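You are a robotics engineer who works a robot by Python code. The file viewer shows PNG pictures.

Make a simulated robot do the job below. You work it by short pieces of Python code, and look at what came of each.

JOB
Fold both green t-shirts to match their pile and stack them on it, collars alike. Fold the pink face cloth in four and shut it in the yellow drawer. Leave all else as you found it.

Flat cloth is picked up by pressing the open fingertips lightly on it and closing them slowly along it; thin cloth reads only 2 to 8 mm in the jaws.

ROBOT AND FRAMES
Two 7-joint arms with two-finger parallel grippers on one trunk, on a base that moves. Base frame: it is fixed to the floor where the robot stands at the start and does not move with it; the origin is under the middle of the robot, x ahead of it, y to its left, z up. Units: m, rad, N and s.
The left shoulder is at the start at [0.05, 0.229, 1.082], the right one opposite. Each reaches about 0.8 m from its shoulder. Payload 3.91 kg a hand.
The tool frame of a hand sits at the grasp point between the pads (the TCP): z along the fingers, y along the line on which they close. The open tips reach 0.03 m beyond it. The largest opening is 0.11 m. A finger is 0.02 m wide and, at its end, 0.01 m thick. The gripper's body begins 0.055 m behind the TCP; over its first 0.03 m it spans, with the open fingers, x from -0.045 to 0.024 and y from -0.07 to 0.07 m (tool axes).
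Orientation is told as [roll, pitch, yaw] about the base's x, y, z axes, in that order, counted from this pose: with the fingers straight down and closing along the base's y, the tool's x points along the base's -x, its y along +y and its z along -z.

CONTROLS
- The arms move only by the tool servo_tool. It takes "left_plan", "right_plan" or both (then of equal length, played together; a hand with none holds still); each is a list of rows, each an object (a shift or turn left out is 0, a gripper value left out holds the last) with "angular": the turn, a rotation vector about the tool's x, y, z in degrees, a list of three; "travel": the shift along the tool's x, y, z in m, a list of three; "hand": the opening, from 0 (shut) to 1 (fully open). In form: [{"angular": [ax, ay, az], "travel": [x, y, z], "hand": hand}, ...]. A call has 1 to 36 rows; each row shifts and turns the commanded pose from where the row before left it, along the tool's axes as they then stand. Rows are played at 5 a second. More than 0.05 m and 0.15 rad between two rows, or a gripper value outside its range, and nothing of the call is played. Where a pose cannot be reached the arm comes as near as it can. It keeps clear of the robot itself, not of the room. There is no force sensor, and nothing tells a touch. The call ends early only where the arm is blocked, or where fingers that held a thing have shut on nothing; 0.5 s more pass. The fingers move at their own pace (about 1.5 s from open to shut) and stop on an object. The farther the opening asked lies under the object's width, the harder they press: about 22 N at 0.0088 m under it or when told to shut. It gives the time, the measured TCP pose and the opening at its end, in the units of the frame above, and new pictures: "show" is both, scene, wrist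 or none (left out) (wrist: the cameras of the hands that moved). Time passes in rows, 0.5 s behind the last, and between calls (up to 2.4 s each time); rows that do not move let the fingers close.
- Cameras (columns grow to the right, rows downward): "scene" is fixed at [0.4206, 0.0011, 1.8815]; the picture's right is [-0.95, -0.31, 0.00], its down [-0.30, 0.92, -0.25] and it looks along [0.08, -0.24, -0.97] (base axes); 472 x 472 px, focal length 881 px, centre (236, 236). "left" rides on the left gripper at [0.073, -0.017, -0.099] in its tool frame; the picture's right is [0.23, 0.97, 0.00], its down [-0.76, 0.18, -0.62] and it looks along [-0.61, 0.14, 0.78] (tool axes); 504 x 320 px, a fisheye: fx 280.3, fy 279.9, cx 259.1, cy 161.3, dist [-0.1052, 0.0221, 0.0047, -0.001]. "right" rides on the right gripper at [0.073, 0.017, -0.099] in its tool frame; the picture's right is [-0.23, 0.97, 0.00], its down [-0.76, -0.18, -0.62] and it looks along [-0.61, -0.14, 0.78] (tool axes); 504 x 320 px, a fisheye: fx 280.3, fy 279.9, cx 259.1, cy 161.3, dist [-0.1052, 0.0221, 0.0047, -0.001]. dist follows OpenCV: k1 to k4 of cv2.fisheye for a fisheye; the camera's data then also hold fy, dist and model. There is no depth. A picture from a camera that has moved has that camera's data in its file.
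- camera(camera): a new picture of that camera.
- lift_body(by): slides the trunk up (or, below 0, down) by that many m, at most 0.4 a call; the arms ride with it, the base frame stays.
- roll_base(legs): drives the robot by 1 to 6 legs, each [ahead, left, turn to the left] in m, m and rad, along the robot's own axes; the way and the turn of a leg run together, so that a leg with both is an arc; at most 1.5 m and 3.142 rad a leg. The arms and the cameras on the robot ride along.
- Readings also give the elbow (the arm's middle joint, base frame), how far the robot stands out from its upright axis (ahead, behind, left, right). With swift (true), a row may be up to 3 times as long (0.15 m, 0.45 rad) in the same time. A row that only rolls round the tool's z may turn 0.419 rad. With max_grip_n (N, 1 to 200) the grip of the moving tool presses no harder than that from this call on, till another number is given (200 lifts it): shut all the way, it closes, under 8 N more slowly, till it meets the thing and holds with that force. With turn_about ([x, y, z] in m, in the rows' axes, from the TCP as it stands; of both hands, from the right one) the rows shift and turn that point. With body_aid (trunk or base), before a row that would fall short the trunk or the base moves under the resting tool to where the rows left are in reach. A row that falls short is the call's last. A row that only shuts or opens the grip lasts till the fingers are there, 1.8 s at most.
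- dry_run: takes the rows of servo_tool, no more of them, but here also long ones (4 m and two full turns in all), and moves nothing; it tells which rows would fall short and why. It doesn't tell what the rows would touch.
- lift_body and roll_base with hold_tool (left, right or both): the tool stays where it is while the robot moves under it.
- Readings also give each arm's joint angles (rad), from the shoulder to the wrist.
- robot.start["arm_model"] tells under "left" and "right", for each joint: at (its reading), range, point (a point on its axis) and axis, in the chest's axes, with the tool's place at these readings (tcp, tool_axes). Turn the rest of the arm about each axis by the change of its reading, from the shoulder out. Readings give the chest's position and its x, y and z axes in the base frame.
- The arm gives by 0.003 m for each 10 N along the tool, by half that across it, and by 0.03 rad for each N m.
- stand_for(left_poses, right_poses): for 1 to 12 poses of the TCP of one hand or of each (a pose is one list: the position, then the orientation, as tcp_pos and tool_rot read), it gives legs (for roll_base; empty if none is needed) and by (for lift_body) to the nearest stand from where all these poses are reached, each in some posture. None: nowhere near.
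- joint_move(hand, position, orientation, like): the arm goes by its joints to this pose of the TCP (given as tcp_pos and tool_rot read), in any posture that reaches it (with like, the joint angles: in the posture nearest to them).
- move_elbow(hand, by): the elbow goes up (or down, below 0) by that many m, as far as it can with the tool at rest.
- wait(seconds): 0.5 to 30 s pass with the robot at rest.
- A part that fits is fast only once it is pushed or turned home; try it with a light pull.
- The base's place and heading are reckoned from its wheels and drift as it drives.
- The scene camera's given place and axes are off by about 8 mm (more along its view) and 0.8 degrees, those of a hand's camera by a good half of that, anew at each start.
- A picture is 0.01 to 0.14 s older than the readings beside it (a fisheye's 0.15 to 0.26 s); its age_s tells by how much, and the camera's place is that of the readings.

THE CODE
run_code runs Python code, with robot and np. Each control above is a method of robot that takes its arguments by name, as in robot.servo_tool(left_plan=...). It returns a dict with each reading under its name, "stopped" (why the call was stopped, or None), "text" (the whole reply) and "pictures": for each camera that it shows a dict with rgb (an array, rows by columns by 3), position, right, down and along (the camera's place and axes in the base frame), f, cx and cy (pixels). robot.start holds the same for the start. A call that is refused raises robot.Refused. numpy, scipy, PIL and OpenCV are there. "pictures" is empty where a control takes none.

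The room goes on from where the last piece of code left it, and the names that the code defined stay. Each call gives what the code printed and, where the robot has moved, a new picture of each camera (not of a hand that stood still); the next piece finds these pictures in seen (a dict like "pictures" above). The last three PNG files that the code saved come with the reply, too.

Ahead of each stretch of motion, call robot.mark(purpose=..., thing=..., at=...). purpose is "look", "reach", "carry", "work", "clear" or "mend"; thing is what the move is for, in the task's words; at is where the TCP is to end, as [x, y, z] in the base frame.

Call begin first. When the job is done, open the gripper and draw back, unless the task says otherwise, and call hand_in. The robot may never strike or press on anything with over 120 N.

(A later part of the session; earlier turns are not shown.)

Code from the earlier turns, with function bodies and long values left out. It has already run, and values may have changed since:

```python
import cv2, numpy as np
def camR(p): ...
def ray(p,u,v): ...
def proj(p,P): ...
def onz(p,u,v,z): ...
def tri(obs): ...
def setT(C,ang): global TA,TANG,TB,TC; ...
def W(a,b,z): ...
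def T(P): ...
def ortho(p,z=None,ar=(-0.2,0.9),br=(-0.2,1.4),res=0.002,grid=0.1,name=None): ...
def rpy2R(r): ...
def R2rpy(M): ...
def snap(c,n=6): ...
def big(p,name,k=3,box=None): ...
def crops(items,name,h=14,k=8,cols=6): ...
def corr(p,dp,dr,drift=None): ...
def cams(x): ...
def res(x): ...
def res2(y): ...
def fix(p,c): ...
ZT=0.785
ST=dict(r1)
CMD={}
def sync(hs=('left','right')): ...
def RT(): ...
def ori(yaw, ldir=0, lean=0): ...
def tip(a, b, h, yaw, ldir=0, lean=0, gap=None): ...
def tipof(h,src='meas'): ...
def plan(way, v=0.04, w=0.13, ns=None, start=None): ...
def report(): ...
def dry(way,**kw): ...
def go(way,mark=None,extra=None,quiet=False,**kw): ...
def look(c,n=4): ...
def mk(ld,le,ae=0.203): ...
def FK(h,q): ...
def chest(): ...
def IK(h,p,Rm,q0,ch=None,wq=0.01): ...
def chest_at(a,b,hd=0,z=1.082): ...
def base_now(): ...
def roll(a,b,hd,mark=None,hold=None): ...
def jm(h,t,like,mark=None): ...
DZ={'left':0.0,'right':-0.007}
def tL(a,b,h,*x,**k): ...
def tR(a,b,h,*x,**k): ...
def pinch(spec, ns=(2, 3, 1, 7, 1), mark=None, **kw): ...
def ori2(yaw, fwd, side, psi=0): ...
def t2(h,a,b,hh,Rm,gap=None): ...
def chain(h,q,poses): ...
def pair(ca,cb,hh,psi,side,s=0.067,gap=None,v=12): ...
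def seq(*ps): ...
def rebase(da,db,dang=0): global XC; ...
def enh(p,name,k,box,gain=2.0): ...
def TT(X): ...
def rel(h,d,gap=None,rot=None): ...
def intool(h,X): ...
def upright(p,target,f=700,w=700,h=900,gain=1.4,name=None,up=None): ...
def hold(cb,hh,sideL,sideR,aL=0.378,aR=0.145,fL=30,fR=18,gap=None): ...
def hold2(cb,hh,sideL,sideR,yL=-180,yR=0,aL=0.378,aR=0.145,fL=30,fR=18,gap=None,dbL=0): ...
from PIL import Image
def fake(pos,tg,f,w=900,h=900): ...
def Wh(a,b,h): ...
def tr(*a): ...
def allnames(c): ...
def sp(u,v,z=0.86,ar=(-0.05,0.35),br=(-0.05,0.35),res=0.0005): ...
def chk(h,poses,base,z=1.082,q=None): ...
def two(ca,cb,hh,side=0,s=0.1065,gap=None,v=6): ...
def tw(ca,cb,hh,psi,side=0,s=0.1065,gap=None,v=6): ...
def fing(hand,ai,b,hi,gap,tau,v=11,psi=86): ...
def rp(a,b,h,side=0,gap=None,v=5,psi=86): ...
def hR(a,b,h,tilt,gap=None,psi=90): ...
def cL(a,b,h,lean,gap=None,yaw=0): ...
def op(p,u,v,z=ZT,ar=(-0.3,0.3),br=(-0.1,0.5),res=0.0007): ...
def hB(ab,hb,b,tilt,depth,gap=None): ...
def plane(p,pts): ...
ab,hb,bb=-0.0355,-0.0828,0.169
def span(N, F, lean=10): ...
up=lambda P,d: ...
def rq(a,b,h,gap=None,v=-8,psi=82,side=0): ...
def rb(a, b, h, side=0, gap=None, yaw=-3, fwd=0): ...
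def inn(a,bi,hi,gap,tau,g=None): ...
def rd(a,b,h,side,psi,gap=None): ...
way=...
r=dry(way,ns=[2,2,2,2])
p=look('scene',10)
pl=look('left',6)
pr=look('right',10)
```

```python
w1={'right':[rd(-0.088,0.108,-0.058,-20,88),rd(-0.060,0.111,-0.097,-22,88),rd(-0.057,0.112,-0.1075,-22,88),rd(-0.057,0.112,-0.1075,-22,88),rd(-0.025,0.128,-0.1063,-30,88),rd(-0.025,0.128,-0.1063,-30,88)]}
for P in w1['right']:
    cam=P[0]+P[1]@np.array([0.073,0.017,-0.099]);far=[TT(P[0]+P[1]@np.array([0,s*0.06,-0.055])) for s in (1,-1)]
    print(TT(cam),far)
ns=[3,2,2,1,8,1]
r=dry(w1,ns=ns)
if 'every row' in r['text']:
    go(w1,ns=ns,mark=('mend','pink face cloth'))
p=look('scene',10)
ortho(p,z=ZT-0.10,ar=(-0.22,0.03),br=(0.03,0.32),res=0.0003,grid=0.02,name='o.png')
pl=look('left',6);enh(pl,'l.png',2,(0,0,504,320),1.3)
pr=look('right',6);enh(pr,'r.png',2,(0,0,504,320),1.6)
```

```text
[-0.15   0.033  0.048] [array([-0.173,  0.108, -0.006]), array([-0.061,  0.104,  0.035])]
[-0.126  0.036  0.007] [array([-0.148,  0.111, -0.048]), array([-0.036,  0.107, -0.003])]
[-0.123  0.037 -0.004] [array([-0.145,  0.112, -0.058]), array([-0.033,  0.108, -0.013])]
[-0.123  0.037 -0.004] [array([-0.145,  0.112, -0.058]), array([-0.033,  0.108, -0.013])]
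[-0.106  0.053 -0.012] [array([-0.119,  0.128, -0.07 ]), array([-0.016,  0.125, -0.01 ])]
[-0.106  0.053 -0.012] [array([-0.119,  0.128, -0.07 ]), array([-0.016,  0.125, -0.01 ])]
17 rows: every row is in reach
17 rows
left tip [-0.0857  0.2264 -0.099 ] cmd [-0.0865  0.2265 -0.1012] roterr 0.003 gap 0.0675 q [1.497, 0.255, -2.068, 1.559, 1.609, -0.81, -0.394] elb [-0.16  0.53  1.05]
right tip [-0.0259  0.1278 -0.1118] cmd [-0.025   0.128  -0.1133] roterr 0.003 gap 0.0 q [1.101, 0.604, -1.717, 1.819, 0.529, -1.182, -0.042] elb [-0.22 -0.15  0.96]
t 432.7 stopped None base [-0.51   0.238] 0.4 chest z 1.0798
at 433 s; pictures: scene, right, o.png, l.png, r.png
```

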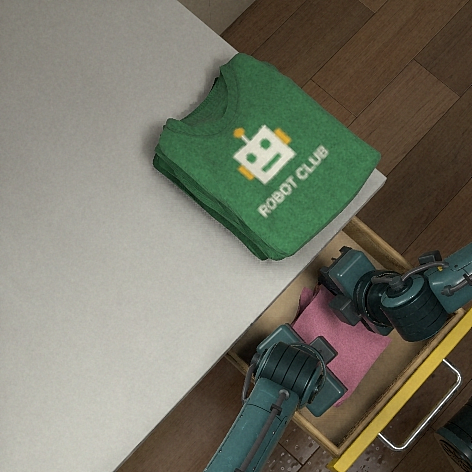

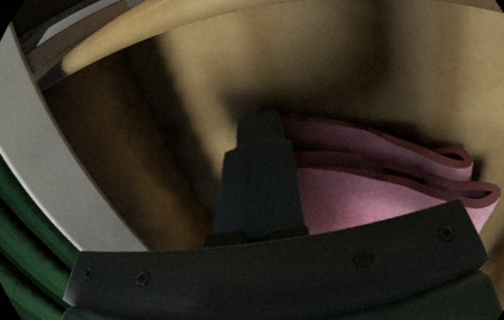

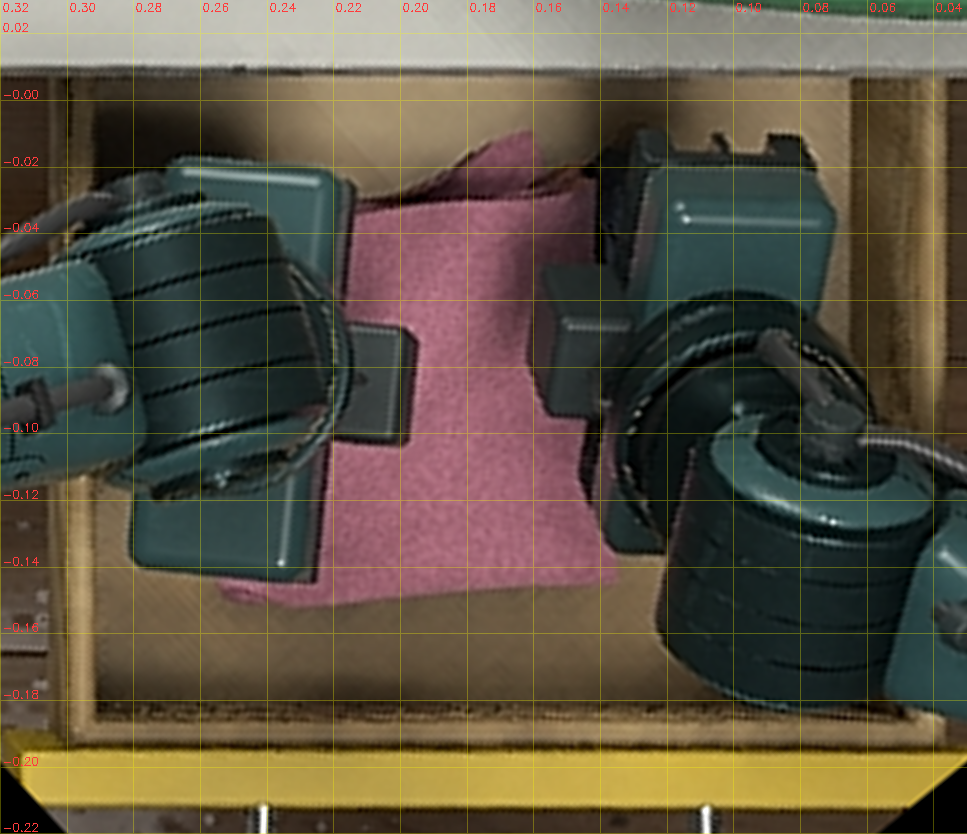

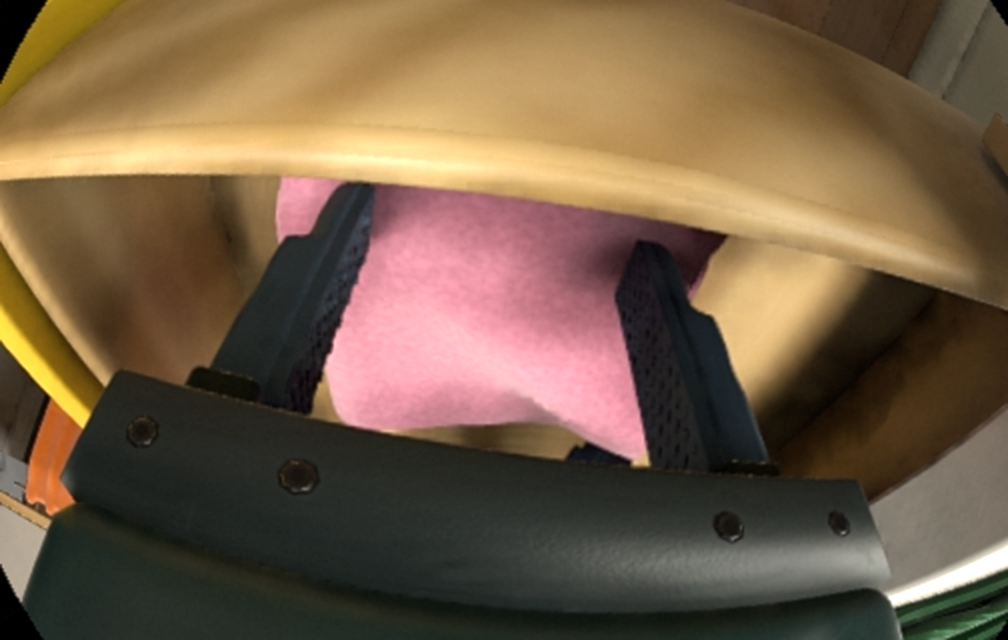

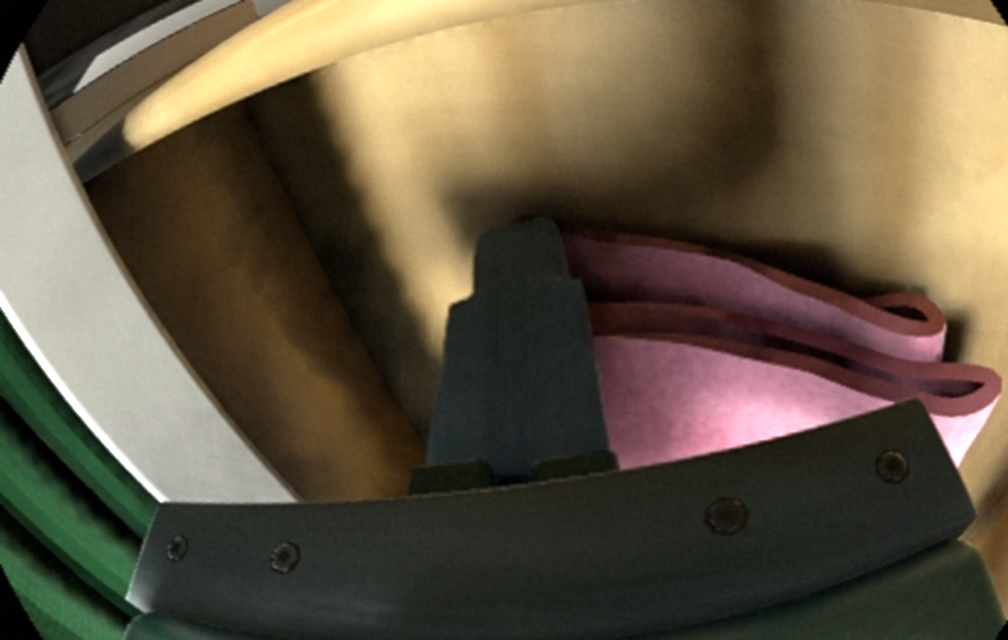

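```python
way={'right':[rd(-0.028,0.125,-0.096,-29,88),rd(-0.050,0.112,-0.068,-25,88),rd(-0.105,0.10,-0.02,-17,89),rd(-0.15,0.105,0.008,-10,90)]}
r=dry(way,ns=[2,2,2,2])
if 'every row' in r['text']:
    go(way,ns=[2,2,2,2],mark=('clear','pink face cloth'))
p=look('scene',10)
ortho(p,z=ZT-0.10,ar=(-0.22,0.03),br=(0.03,0.32),res=0.0003,grid=0.02,name='o.png')
pr=look('right',10)
ortho(pr,z=ZT-0.112,ar=(-0.19,0.0),br=(0.06,0.24),res=0.0002,grid=0.01,name='o1.png')
```

```text
8 rows: every row is in reach
8 rows
left tip [-0.0858  0.2264 -0.099 ] cmd [-0.0865  0.2265 -0.1012] roterr 0.004 gap 0.0675 q [1.496, 0.257, -2.07, 1.56, 1.606, -0.806, -0.393] elb [-0.16  0.53  1.05]
right tip [-0.1501  0.1051  0.0018] cmd [-0.15   0.105  0.001] roterr 0.002 gap 0.0 q [1.306, 0.806, -1.58, 2.26, 1.133, -1.482, -0.098] elb [-0.24 -0.2   1.02]
t 434.9 stopped None base [-0.51    0.2381] 0.4 chest z 1.0802
at 435 s; pictures: scene, right, o.png, o1.png
```

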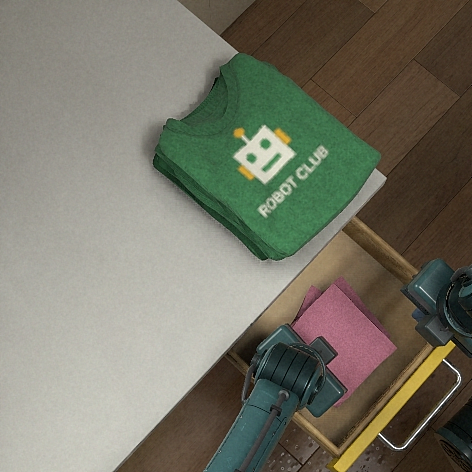

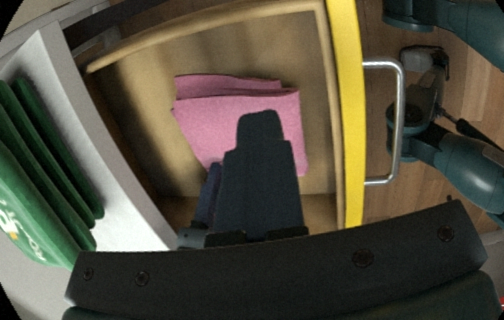

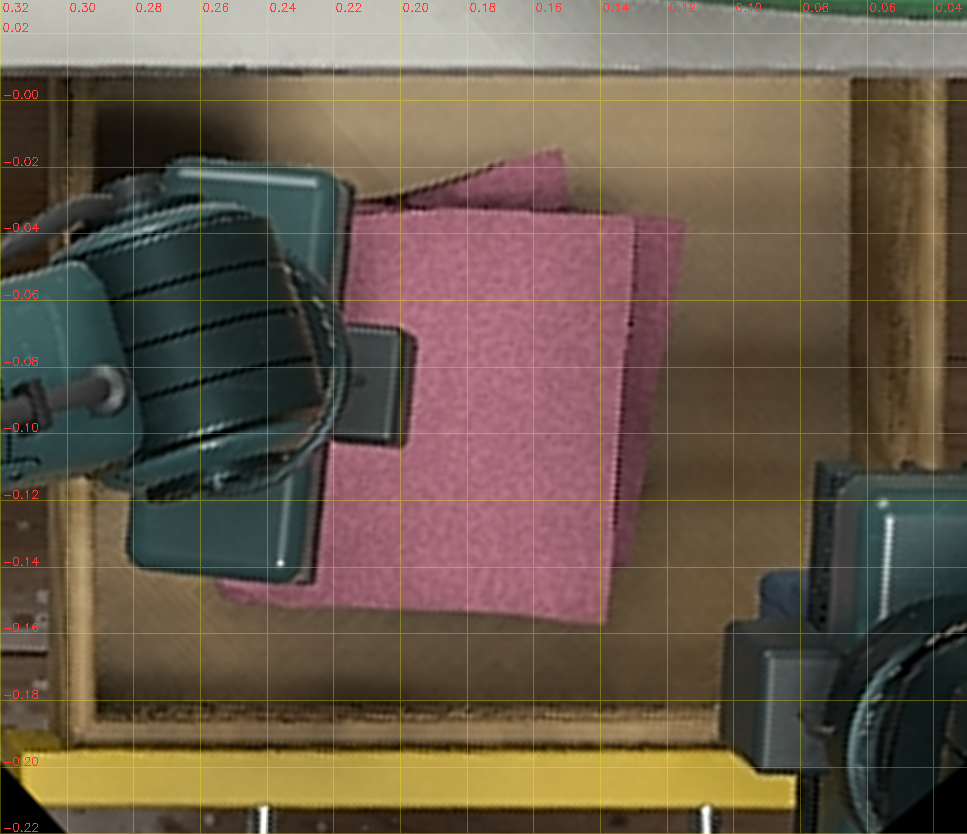

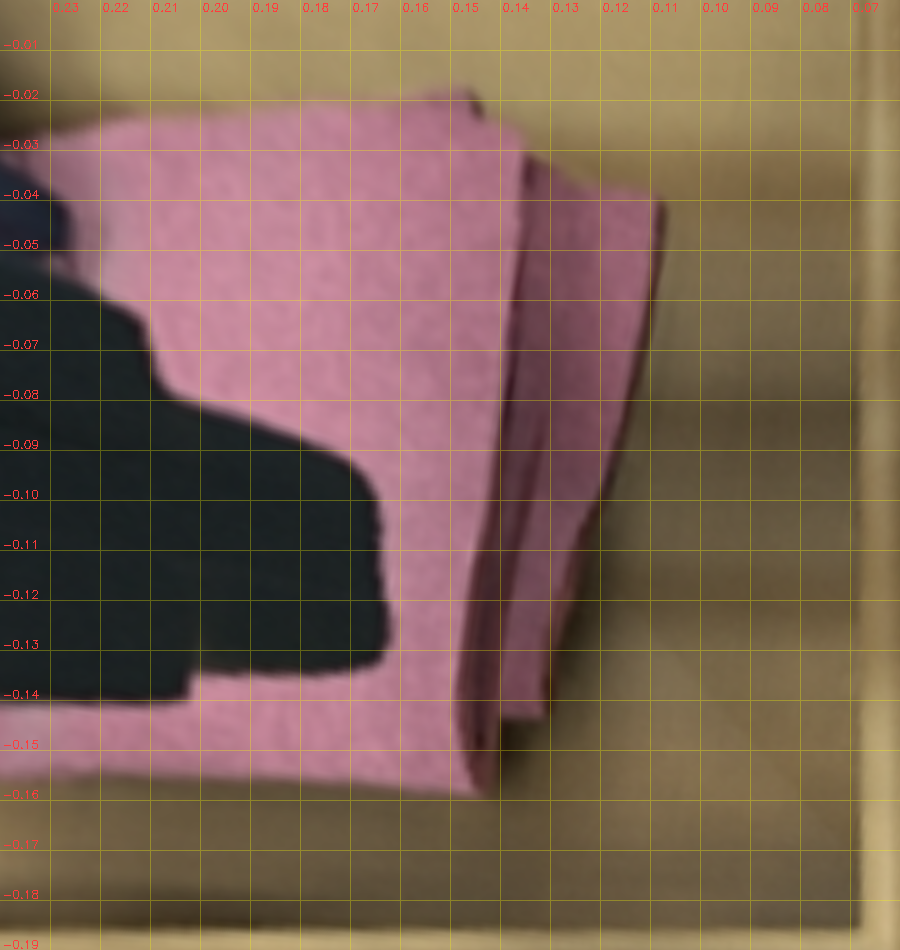

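```python
N=(-0.125,0.230,-0.1012);F=(-0.048,0.223,-0.1012)
sh=lambda P,da,db,dh:(P[0]+da,P[1]+db,P[2]+dh)
way={'left':[span(sh(N,0,0,0.018),sh(F,0,0,0.018),15),span(sh(N,-0.005,0.005,0.07),sh(F,-0.005,0.005,0.07),14),span(sh(N,-0.005,0.04,0.135),sh(F,-0.01,0.045,0.135),10),tL(-0.09,0.385,0.10,-90,-90,5,gap=0.06)]}
ns=[2,2,2,3]
r=dry(way,ns=ns)
if 'every row' in r['text']:
    go(way,ns=ns,mark=('clear','pink face cloth'))
p=look('scene',12)
ortho(p,z=ZT-0.10,ar=(-0.22,0.03),br=(0.03,0.32),res=0.0003,grid=0.02,name='o.png')
pr=look('right',10);enh(pr,'r.png',4,(130,30,370,230),1.4)
pl=look('left',10);enh(pl,'l.png',2,(0,0,504,320),1.3)
```

```text
10 rows: every row is in reach
10 rows
left tip [-0.0901  0.3848  0.1006] cmd [-0.09   0.385  0.1  ] roterr 0.002 gap 0.0618 q [1.981, 0.717, -1.988, 1.934, 1.854, -1.258, -0.464] elb [-0.24  0.66  1.17]
right tip [-0.1499  0.1049  0.0013] cmd [-0.15   0.105  0.001] roterr 0.002 gap 0.0 q [1.307, 0.806, -1.578, 2.26, 1.136, -1.482, -0.098] elb [-0.24 -0.2   1.02]
t 437.4 stopped None base [-0.51    0.2381] 0.4 chest z 1.0792
at 437 s; pictures: scene, left, o.png, r.png, l.png
```

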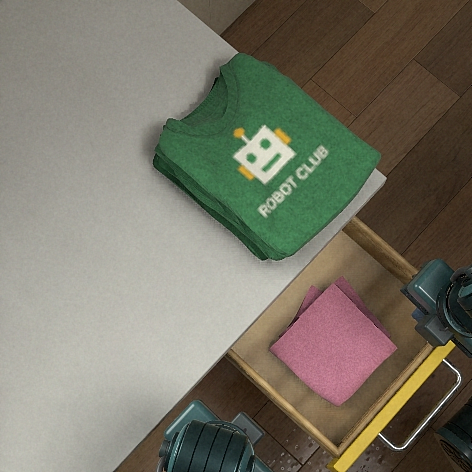

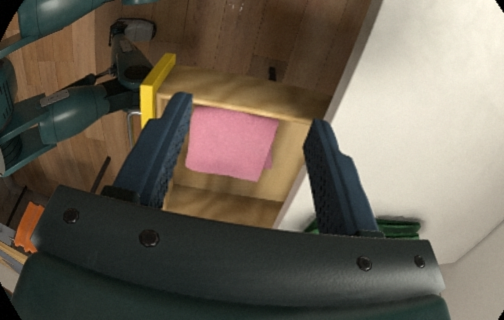

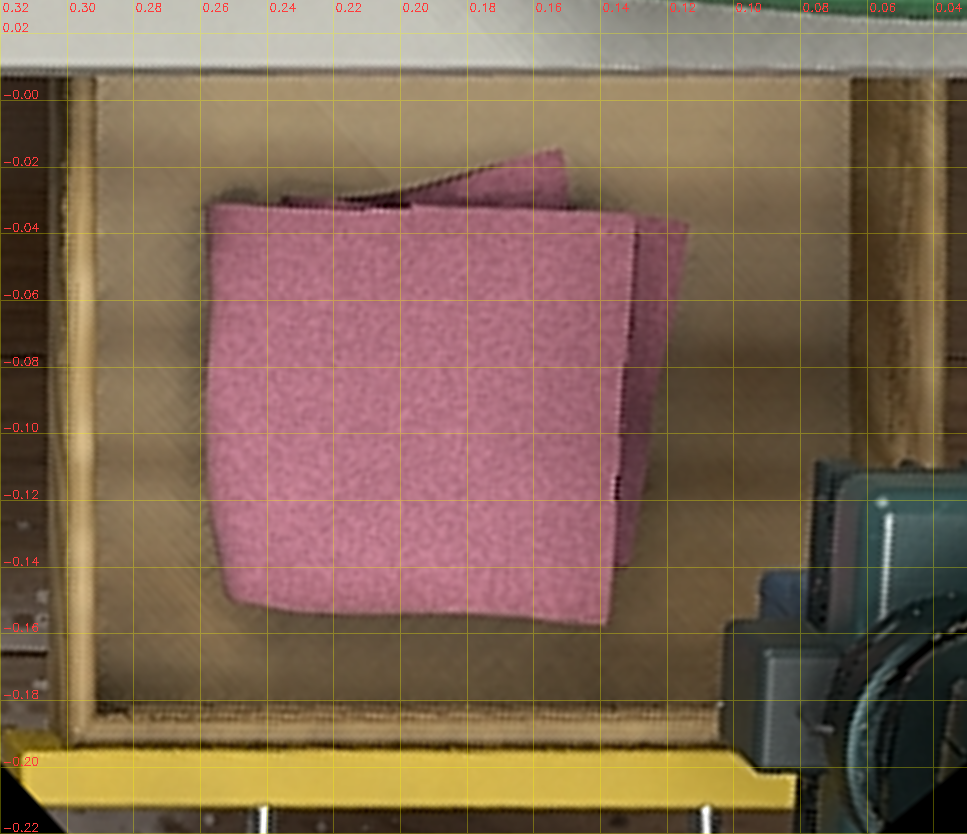

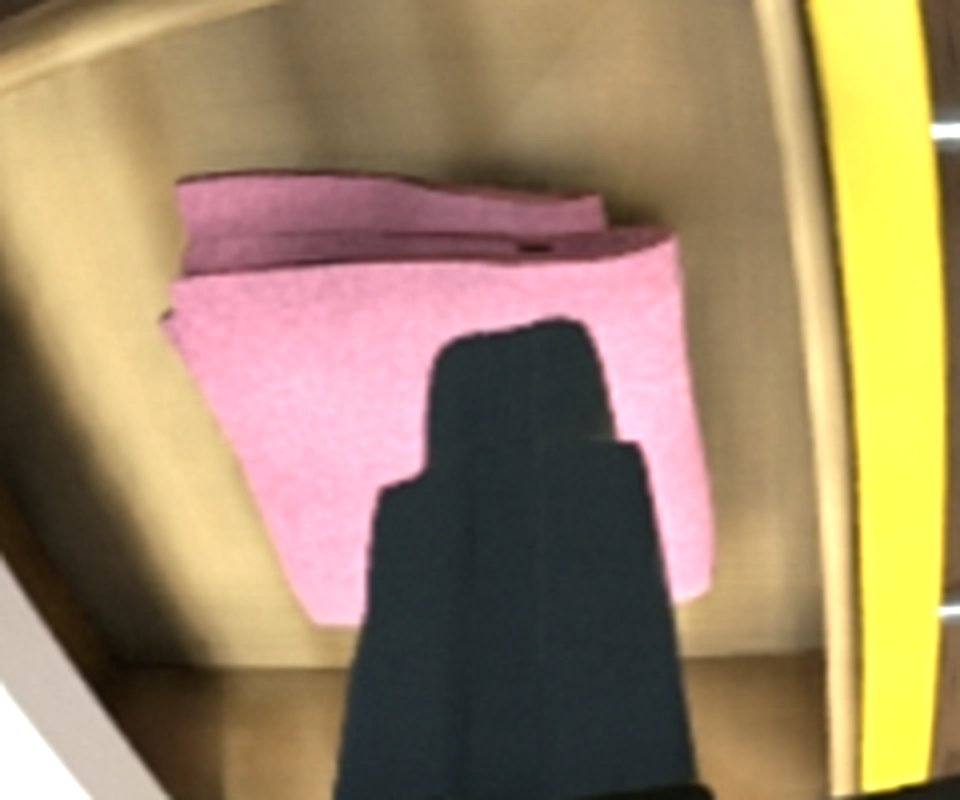

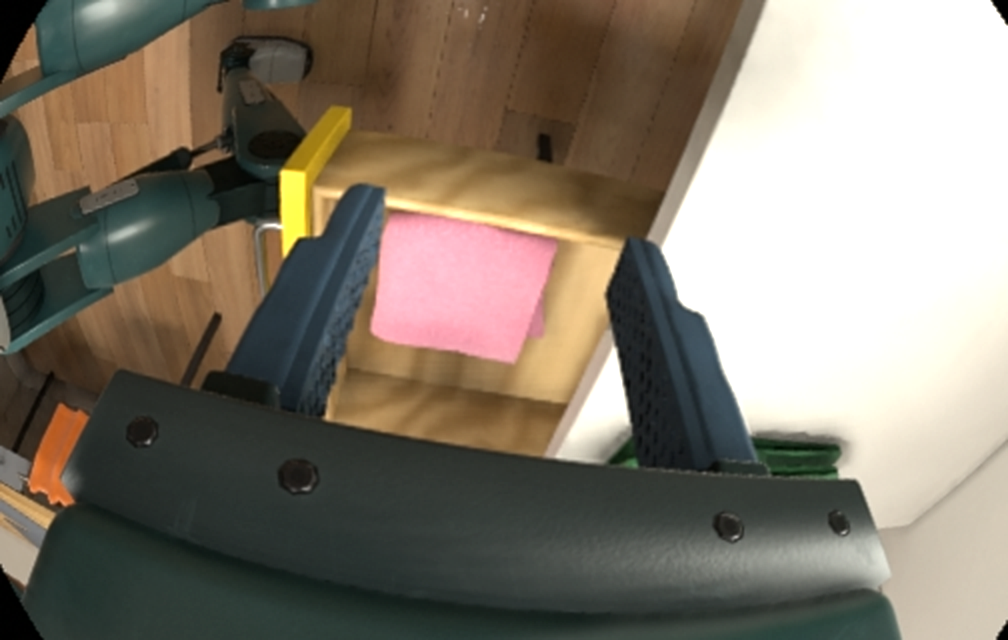

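```python
ortho(pr,z=ZT+hb,ar=(-0.30,-0.16),br=(0.07,0.27),res=0.00025,grid=0.01,name='o1.png')
print(ab,hb)
w1={'right':[hR(-0.200,0.132,0.008,7,0.02),hR(-0.240,0.150,-0.008,8,0.028),hB(ab-0.2115,hb+0.002,0.160,17,-0.016,0.028),hB(ab-0.2115,hb+0.002,0.166,29,0.014,0.028)]}
r=dry(w1,ns=[2,2,2,3])
st={'right':list(w1['right'][-1]),'left':CMD['left']}
w2={'right':[hB(ab-0.15,hb,0.1665,38,0.014,0),hB(ab-0.02,hb,0.1687,53,0.014,0),hB(ab+0.001,hb,0.169,55,0.014,0)]}
r=dry({'right':w1['right']+w2['right']},ns=[2,2,2,3,4,6,3])
```

```text
-0.0355 -0.0828
9 rows: every row is in reach
22 rows: every row is in reach
at 437 s; pictures: scene, o1.png
```

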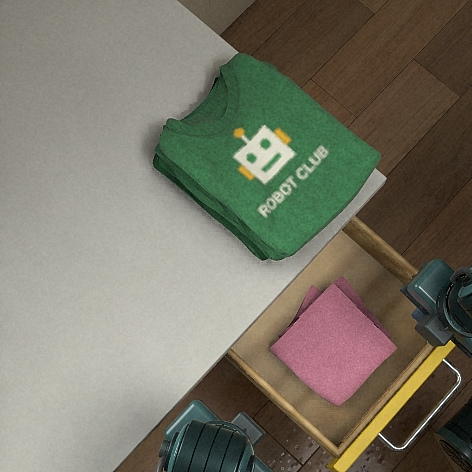

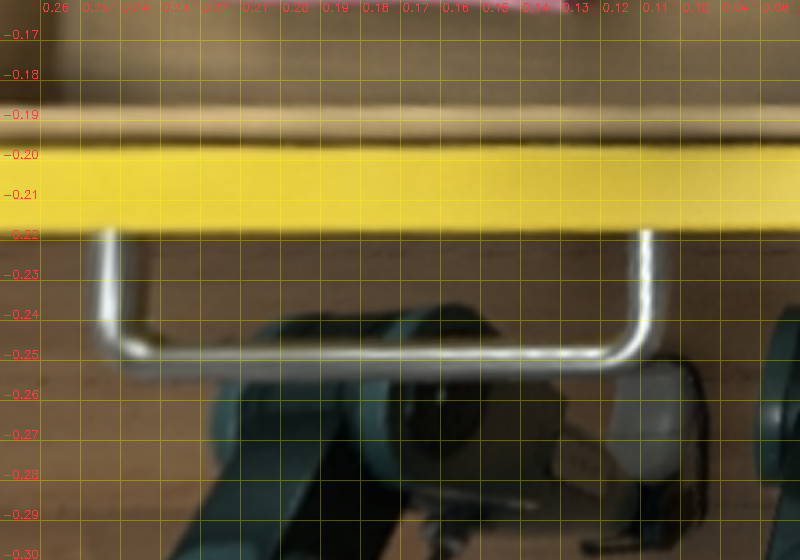

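```python
w1={'right':[hR(-0.200,0.132,0.008,7,0.02),hR(-0.241,0.152,-0.008,9,0.028),hB(ab-0.2125,hb+0.002,0.164,19,-0.016,0.028)]}
go(w1,ns=[2,2,2],mark=('reach','yellow drawer'))
pr2=look('right',8);enh(pr2,'r.png',2,(0,0,504,320),1.4)
ortho(pr2,z=ZT+hb,ar=(-0.30,-0.16),br=(0.07,0.27),res=0.00025,grid=0.01,name='o1.png')
print(TT(pr2['position']),TT(pr['position']))
```

```text
6 rows
left tip [-0.09    0.3848  0.1006] cmd [-0.09   0.385  0.1  ] roterr 0.002 gap 0.0618 q [1.979, 0.716, -1.99, 1.934, 1.852, -1.258, -0.463] elb [-0.23  0.66  1.17]
right tip [-0.2536  0.1643 -0.0727] cmd [-0.2532  0.164  -0.0727] roterr 0.006 gap 0.0284 q [1.094, 0.469, -1.911, 2.395, 0.576, -1.682, 0.442] elb [-0.21 -0.11  0.94]
t 439.0 stopped None base [-0.51    0.2381] 0.4 chest z 1.0798
[-0.311  0.089  0.041] [-0.188  0.025  0.119]
at 439 s; pictures: scene, right, r.png, o1.png
```

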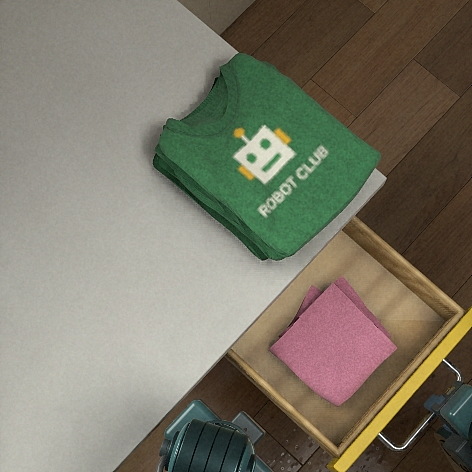

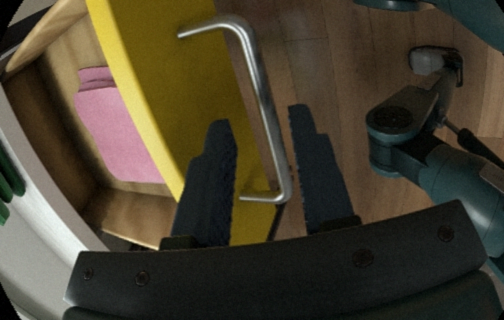

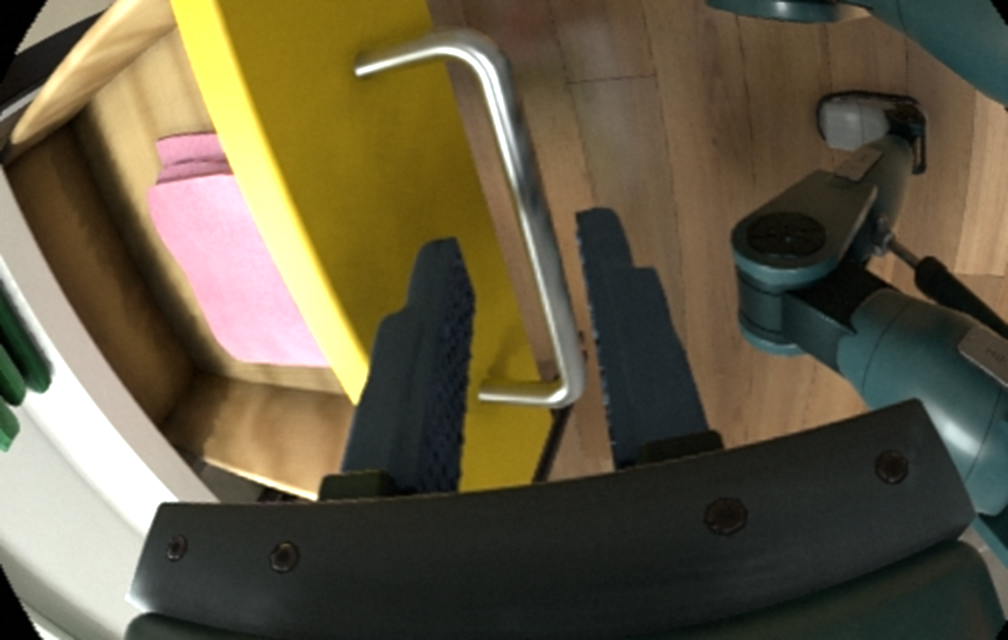

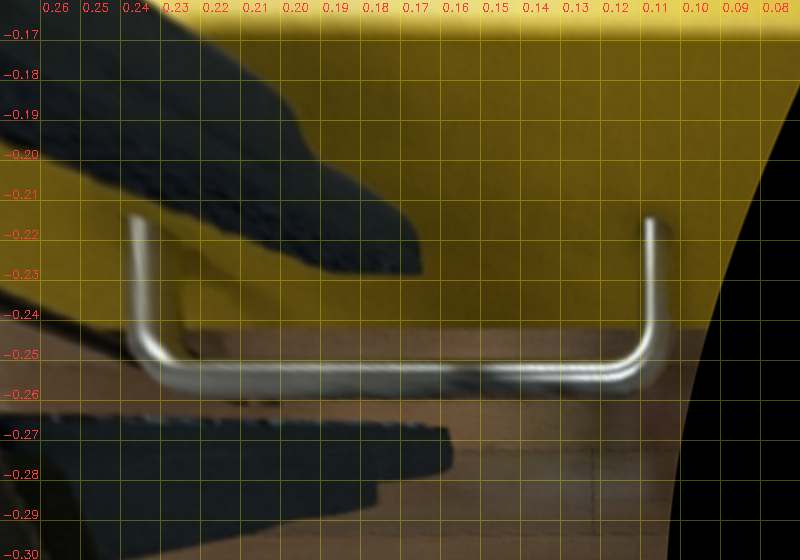

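```python
a0=-0.251;h0=-0.085
w1={'right':[hB(a0,h0,0.166,28,0.014,0.028),(None,None,0)]}
ok=go(w1,ns=[3,1],mark=('reach','yellow drawer'))
print(ST['right_finger_gap'])
if ok and 0.006<ST['right_finger_gap']<0.014:
    w2={'right':[hB(-0.225,h0,0.1663,32,0.014),hB(-0.1855,h0,0.1668,38,0.014),hB(-0.065,h0+0.001,0.1686,52,0.014),hB(-0.041,h0+0.001,0.169,55,0.014)]}
    ns=[2,2,6,3]
    r=dry(w2,ns=ns)
    if 'every row' in r['text']: go(w2,ns=ns,mark=('work','yellow drawer'))
pr2=look('right',8);enh(pr2,'r.png',2,(0,0,504,320),1.4)
pl=look('left',8);enh(pl,'l.png',2,(0,0,504,320),1.3)
```

```text
4 rows
left tip [-0.09    0.3848  0.1006] cmd [-0.09   0.385  0.1  ] roterr 0.002 gap 0.0618 q [1.979, 0.716, -1.99, 1.934, 1.852, -1.257, -0.463] elb [-0.23  0.66  1.17]
right tip [-0.2444  0.1658 -0.1033] cmd [-0.2444  0.166  -0.1044] roterr 0.006 gap 0.01 q [1.031, 0.428, -2.049, 2.321, 0.302, -1.7, 0.492] elb [-0.22 -0.1   0.92]
t 440.7 stopped None base [-0.51    0.2381] 0.4 chest z 1.0798
0.01
13 rows: every row is in reach
13 rows
left tip [-0.0898  0.3847  0.1006] cmd [-0.09   0.385  0.1  ] roterr 0.002 gap 0.0618 q [1.979, 0.716, -1.99, 1.934, 1.852, -1.258, -0.463] elb [-0.23  0.66  1.17]
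right tip [-0.03    0.1686 -0.0998] cmd [-0.0295  0.169  -0.099 ] roterr 0.013 gap 0.0097 q [1.18, 0.403, -2.07, 1.85, 0.019, -1.391, 0.449] elb [-0.19 -0.09  0.96]
t 443.8 stopped None base [-0.5101  0.2379] 0.4 chest z 1.0797
at 444 s; pictures: scene, right, r.png, l.png
```

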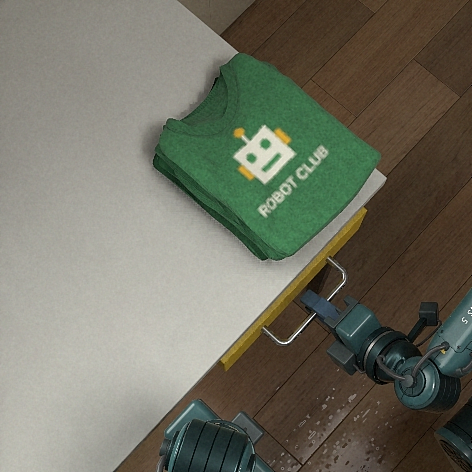

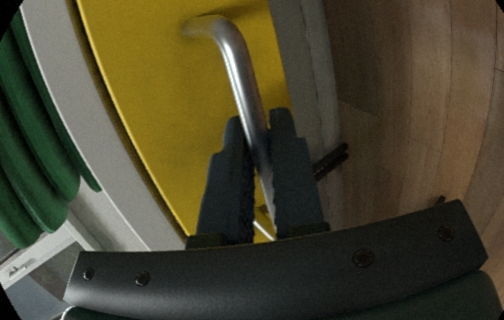

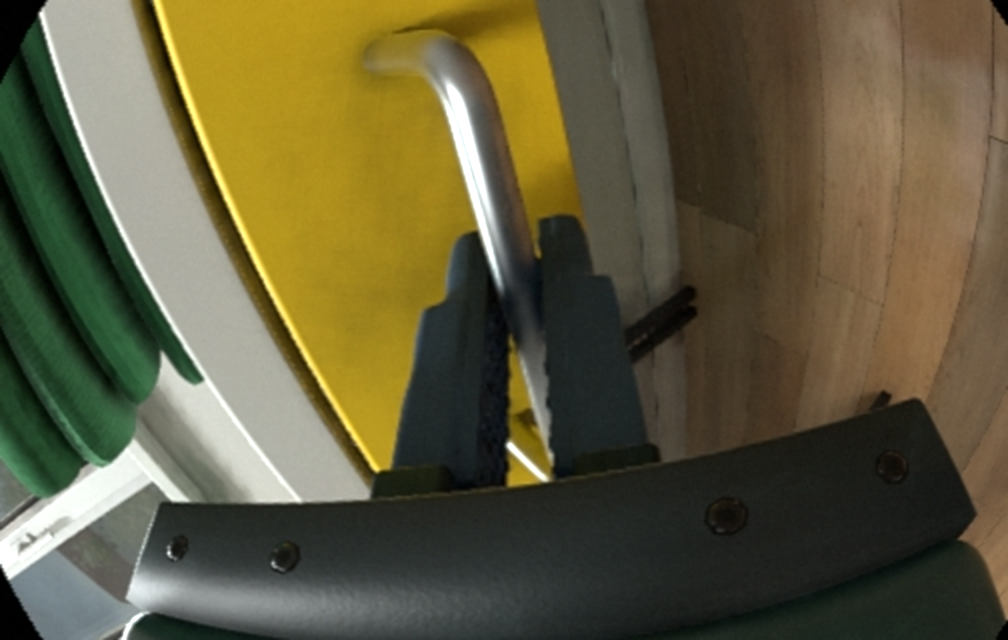

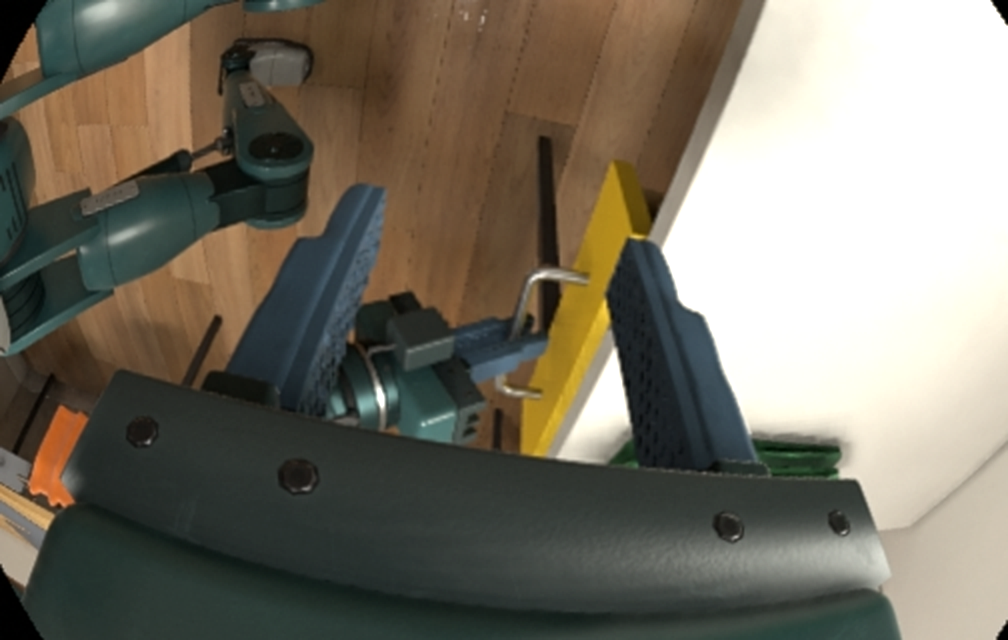

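```python
p=look('scene',12);p0=robot.start['pictures']['scene']
box=(200,190,390,390)
ims=[Image.fromarray(q['rgb']).crop(box).resize((190*4,200*4),Image.LANCZOS) for q in (p0,p)]
im=Image.new('RGB',(190*8,800));im.paste(ims[0],(0,0));im.paste(ims[1],(760,0));im.save('cmp.png')
q0=dict(p);q0['rgb']=p0['rgb']
ortho(q0,z=ZT-0.078,ar=(-0.08,0.03),br=(0.03,0.33),res=0.0003,grid=0.01,name='o0.png')
ortho(p,z=ZT-0.078,ar=(-0.08,0.03),br=(0.03,0.33),res=0.0003,grid=0.01,name='o.png')
```

```text
at 444 s; pictures: cmp.png, o0.png, o.png
```

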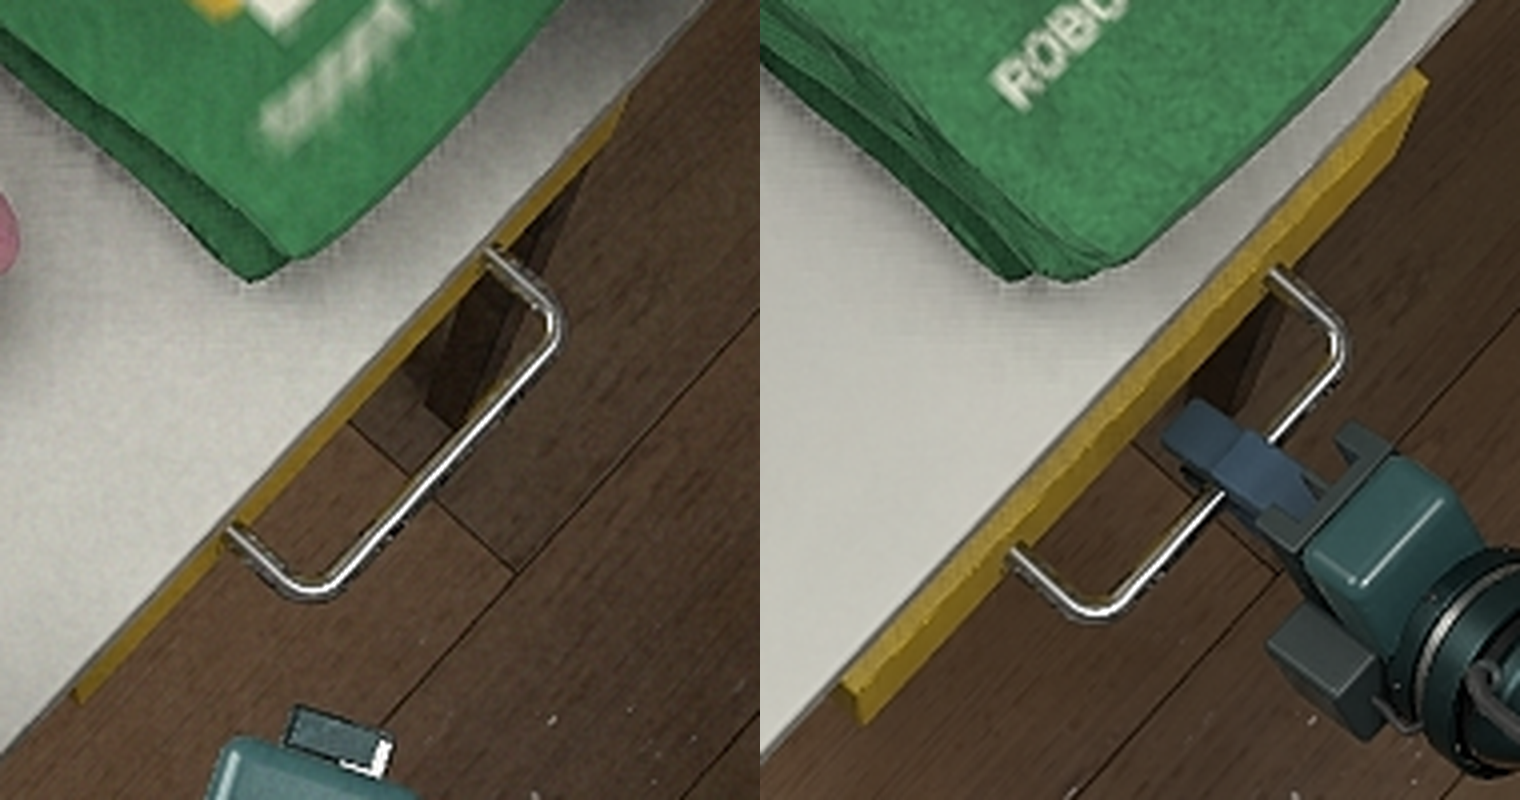

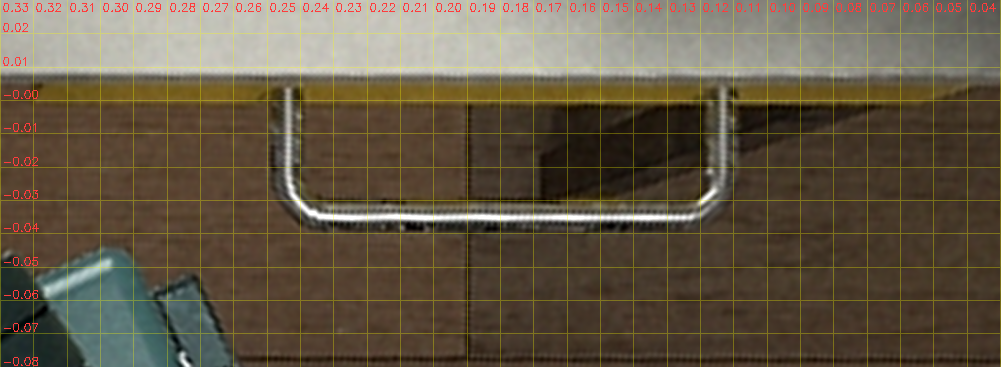

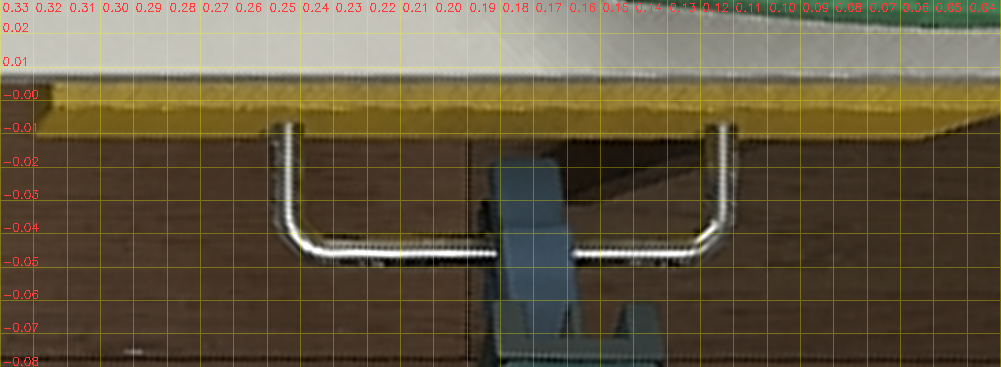

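```python
go({'right':[hB(-0.041+0.0125,h0+0.001,0.169,55,0.014)]},ns=[3],mark=('work','yellow drawer'))
p=look('scene',12)
ortho(p,z=ZT-0.078,ar=(-0.08,0.03),br=(0.03,0.33),res=0.0003,grid=0.01,name='o.png')
```

```text
3 rows
left tip [-0.0901  0.3847  0.1008] cmd [-0.09   0.385  0.1  ] roterr 0.002 gap 0.0618 q [1.979, 0.716, -1.99, 1.934, 1.852, -1.258, -0.463] elb [-0.23  0.66  1.17]
right tip [-0.0195  0.1687 -0.0999] cmd [-0.017  0.169 -0.099] roterr 0.012 gap 0.0097 q [1.185, 0.401, -2.059, 1.819, 0.028, -1.361, 0.438] elb [-0.19 -0.09  0.96]
t 444.7 stopped None base [-0.5101  0.238 ] 0.4 chest z 1.0798
at 445 s; pictures: scene, right, o.png
```

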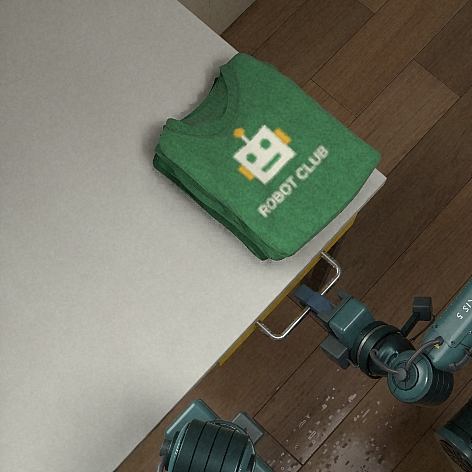

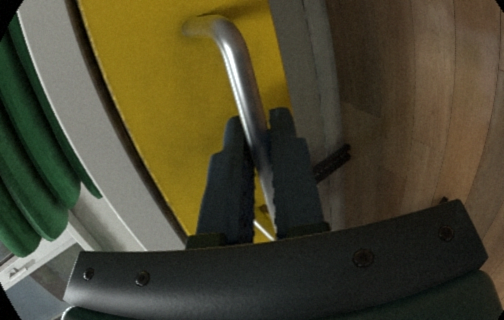

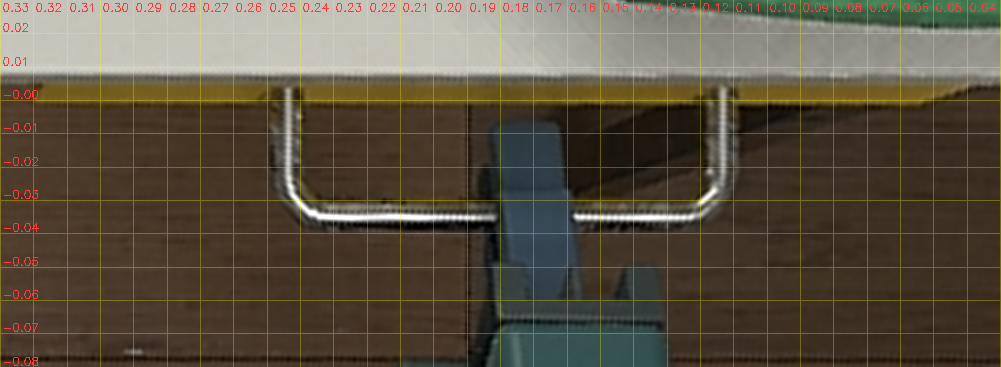

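```python
w={'right':[hB(-0.0315,h0,0.169,55,0.013,0.026),hB(-0.0315,h0,0.169,55,0.012,0.026),hB(-0.0315,h0,0.169,55,-0.035,0.028),hR(-0.125,0.14,0.0,40,0.05),hR(-0.16,0.09,0.09,20,0.07)]}
ns=[2,1,3,3,4]
r=dry(w,ns=ns)
if 'every row' in r['text']: go(w,ns=ns,mark=('clear','yellow drawer'))
p=look('scene',12)
ortho(p,z=ZT-0.078,ar=(-0.08,0.03),br=(0.03,0.33),res=0.0003,grid=0.01,name='o.png')
ortho(p,z=ZT+0.085,ar=(-0.05,0.30),br=(-0.05,0.28),res=0.0004,grid=0.02,name='o1.png')
pr=look('right',8);enh(pr,'r.png',2,(0,0,504,320),1.4)
```

```text
13 rows: every row is in reach
13 rows
left tip [-0.0901  0.3849  0.1002] cmd [-0.09   0.385  0.1  ] roterr 0.002 gap 0.0618 q [1.977, 0.716, -1.99, 1.934, 1.85, -1.257, -0.461] elb [-0.23  0.66  1.17]
right tip [-0.1606  0.0899  0.0833] cmd [-0.16   0.09   0.083] roterr 0.005 gap 0.0702 q [1.578, 0.862, -1.599, 2.47, 1.21, -1.567, 0.04] elb [-0.24 -0.21  1.08]
t 447.7 stopped None base [-0.51    0.2381] 0.4 chest z 1.0798
at 448 s; pictures: scene, right, o.png, o1.png, r.png
```

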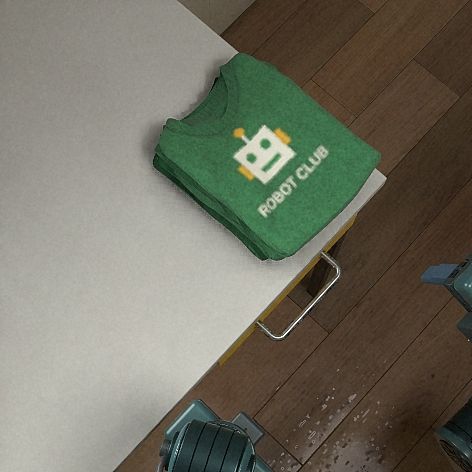

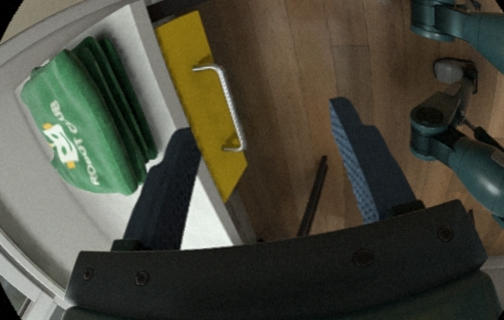

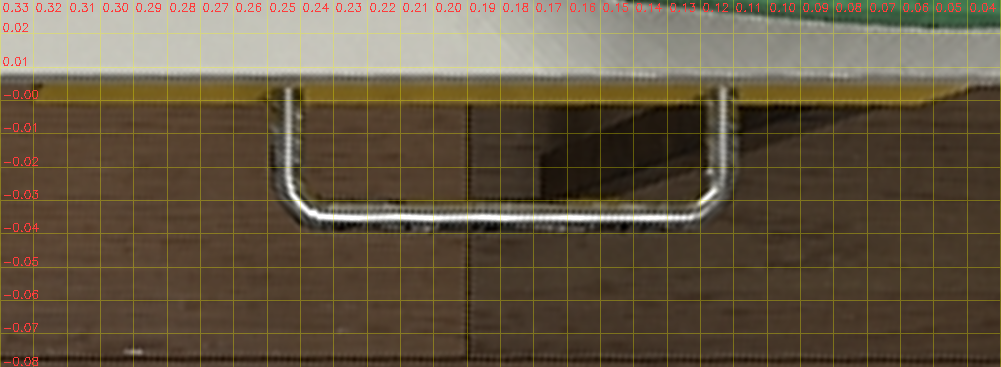

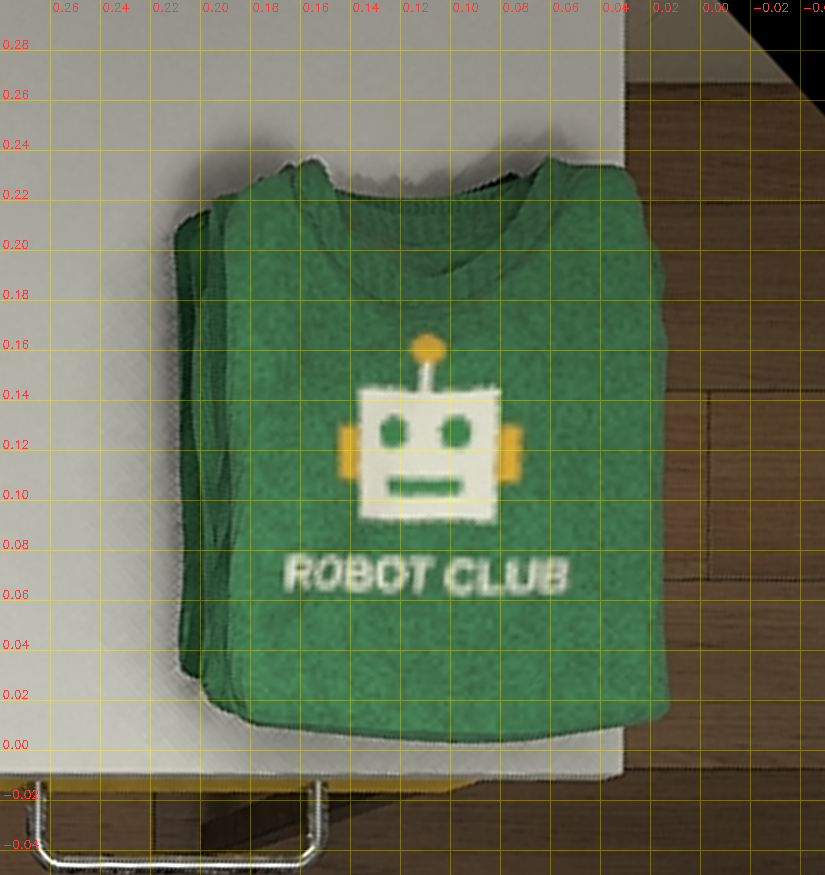

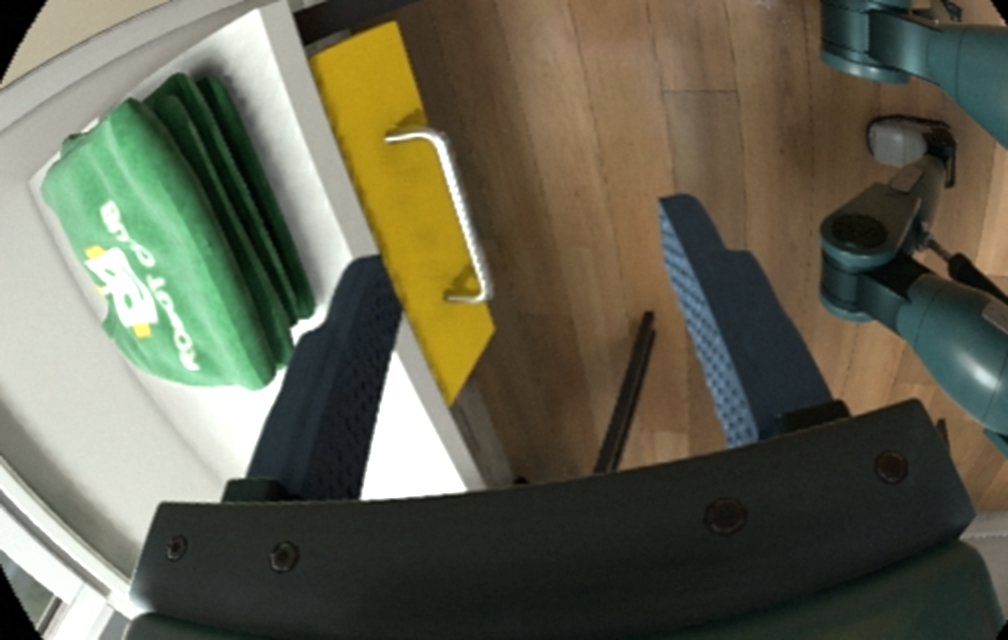

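```python
p=look('scene',8)
im=Image.new('RGB',(1416,708))
for i,q in enumerate((p0,p)): im.paste(Image.fromarray(q['rgb']).resize((708,708),Image.LANCZOS),(708*i,0))
im.save('cmp.png');report()
```

```text
left tip [-0.0901  0.3849  0.1002] cmd [-0.09   0.385  0.1  ] roterr 0.002 gap 0.0618 q [1.977, 0.716, -1.99, 1.934, 1.85, -1.257, -0.461] elb [-0.23  0.66  1.17]
right tip [-0.1606  0.0899  0.0833] cmd [-0.16   0.09   0.083] roterr 0.005 gap 0.0702 q [1.578, 0.862, -1.599, 2.47, 1.21, -1.567, 0.04] elb [-0.24 -0.21  1.08]
t 447.7 stopped None base [-0.51    0.2381] 0.4 chest z 1.0798
at 448 s; pictures: cmp.png
```

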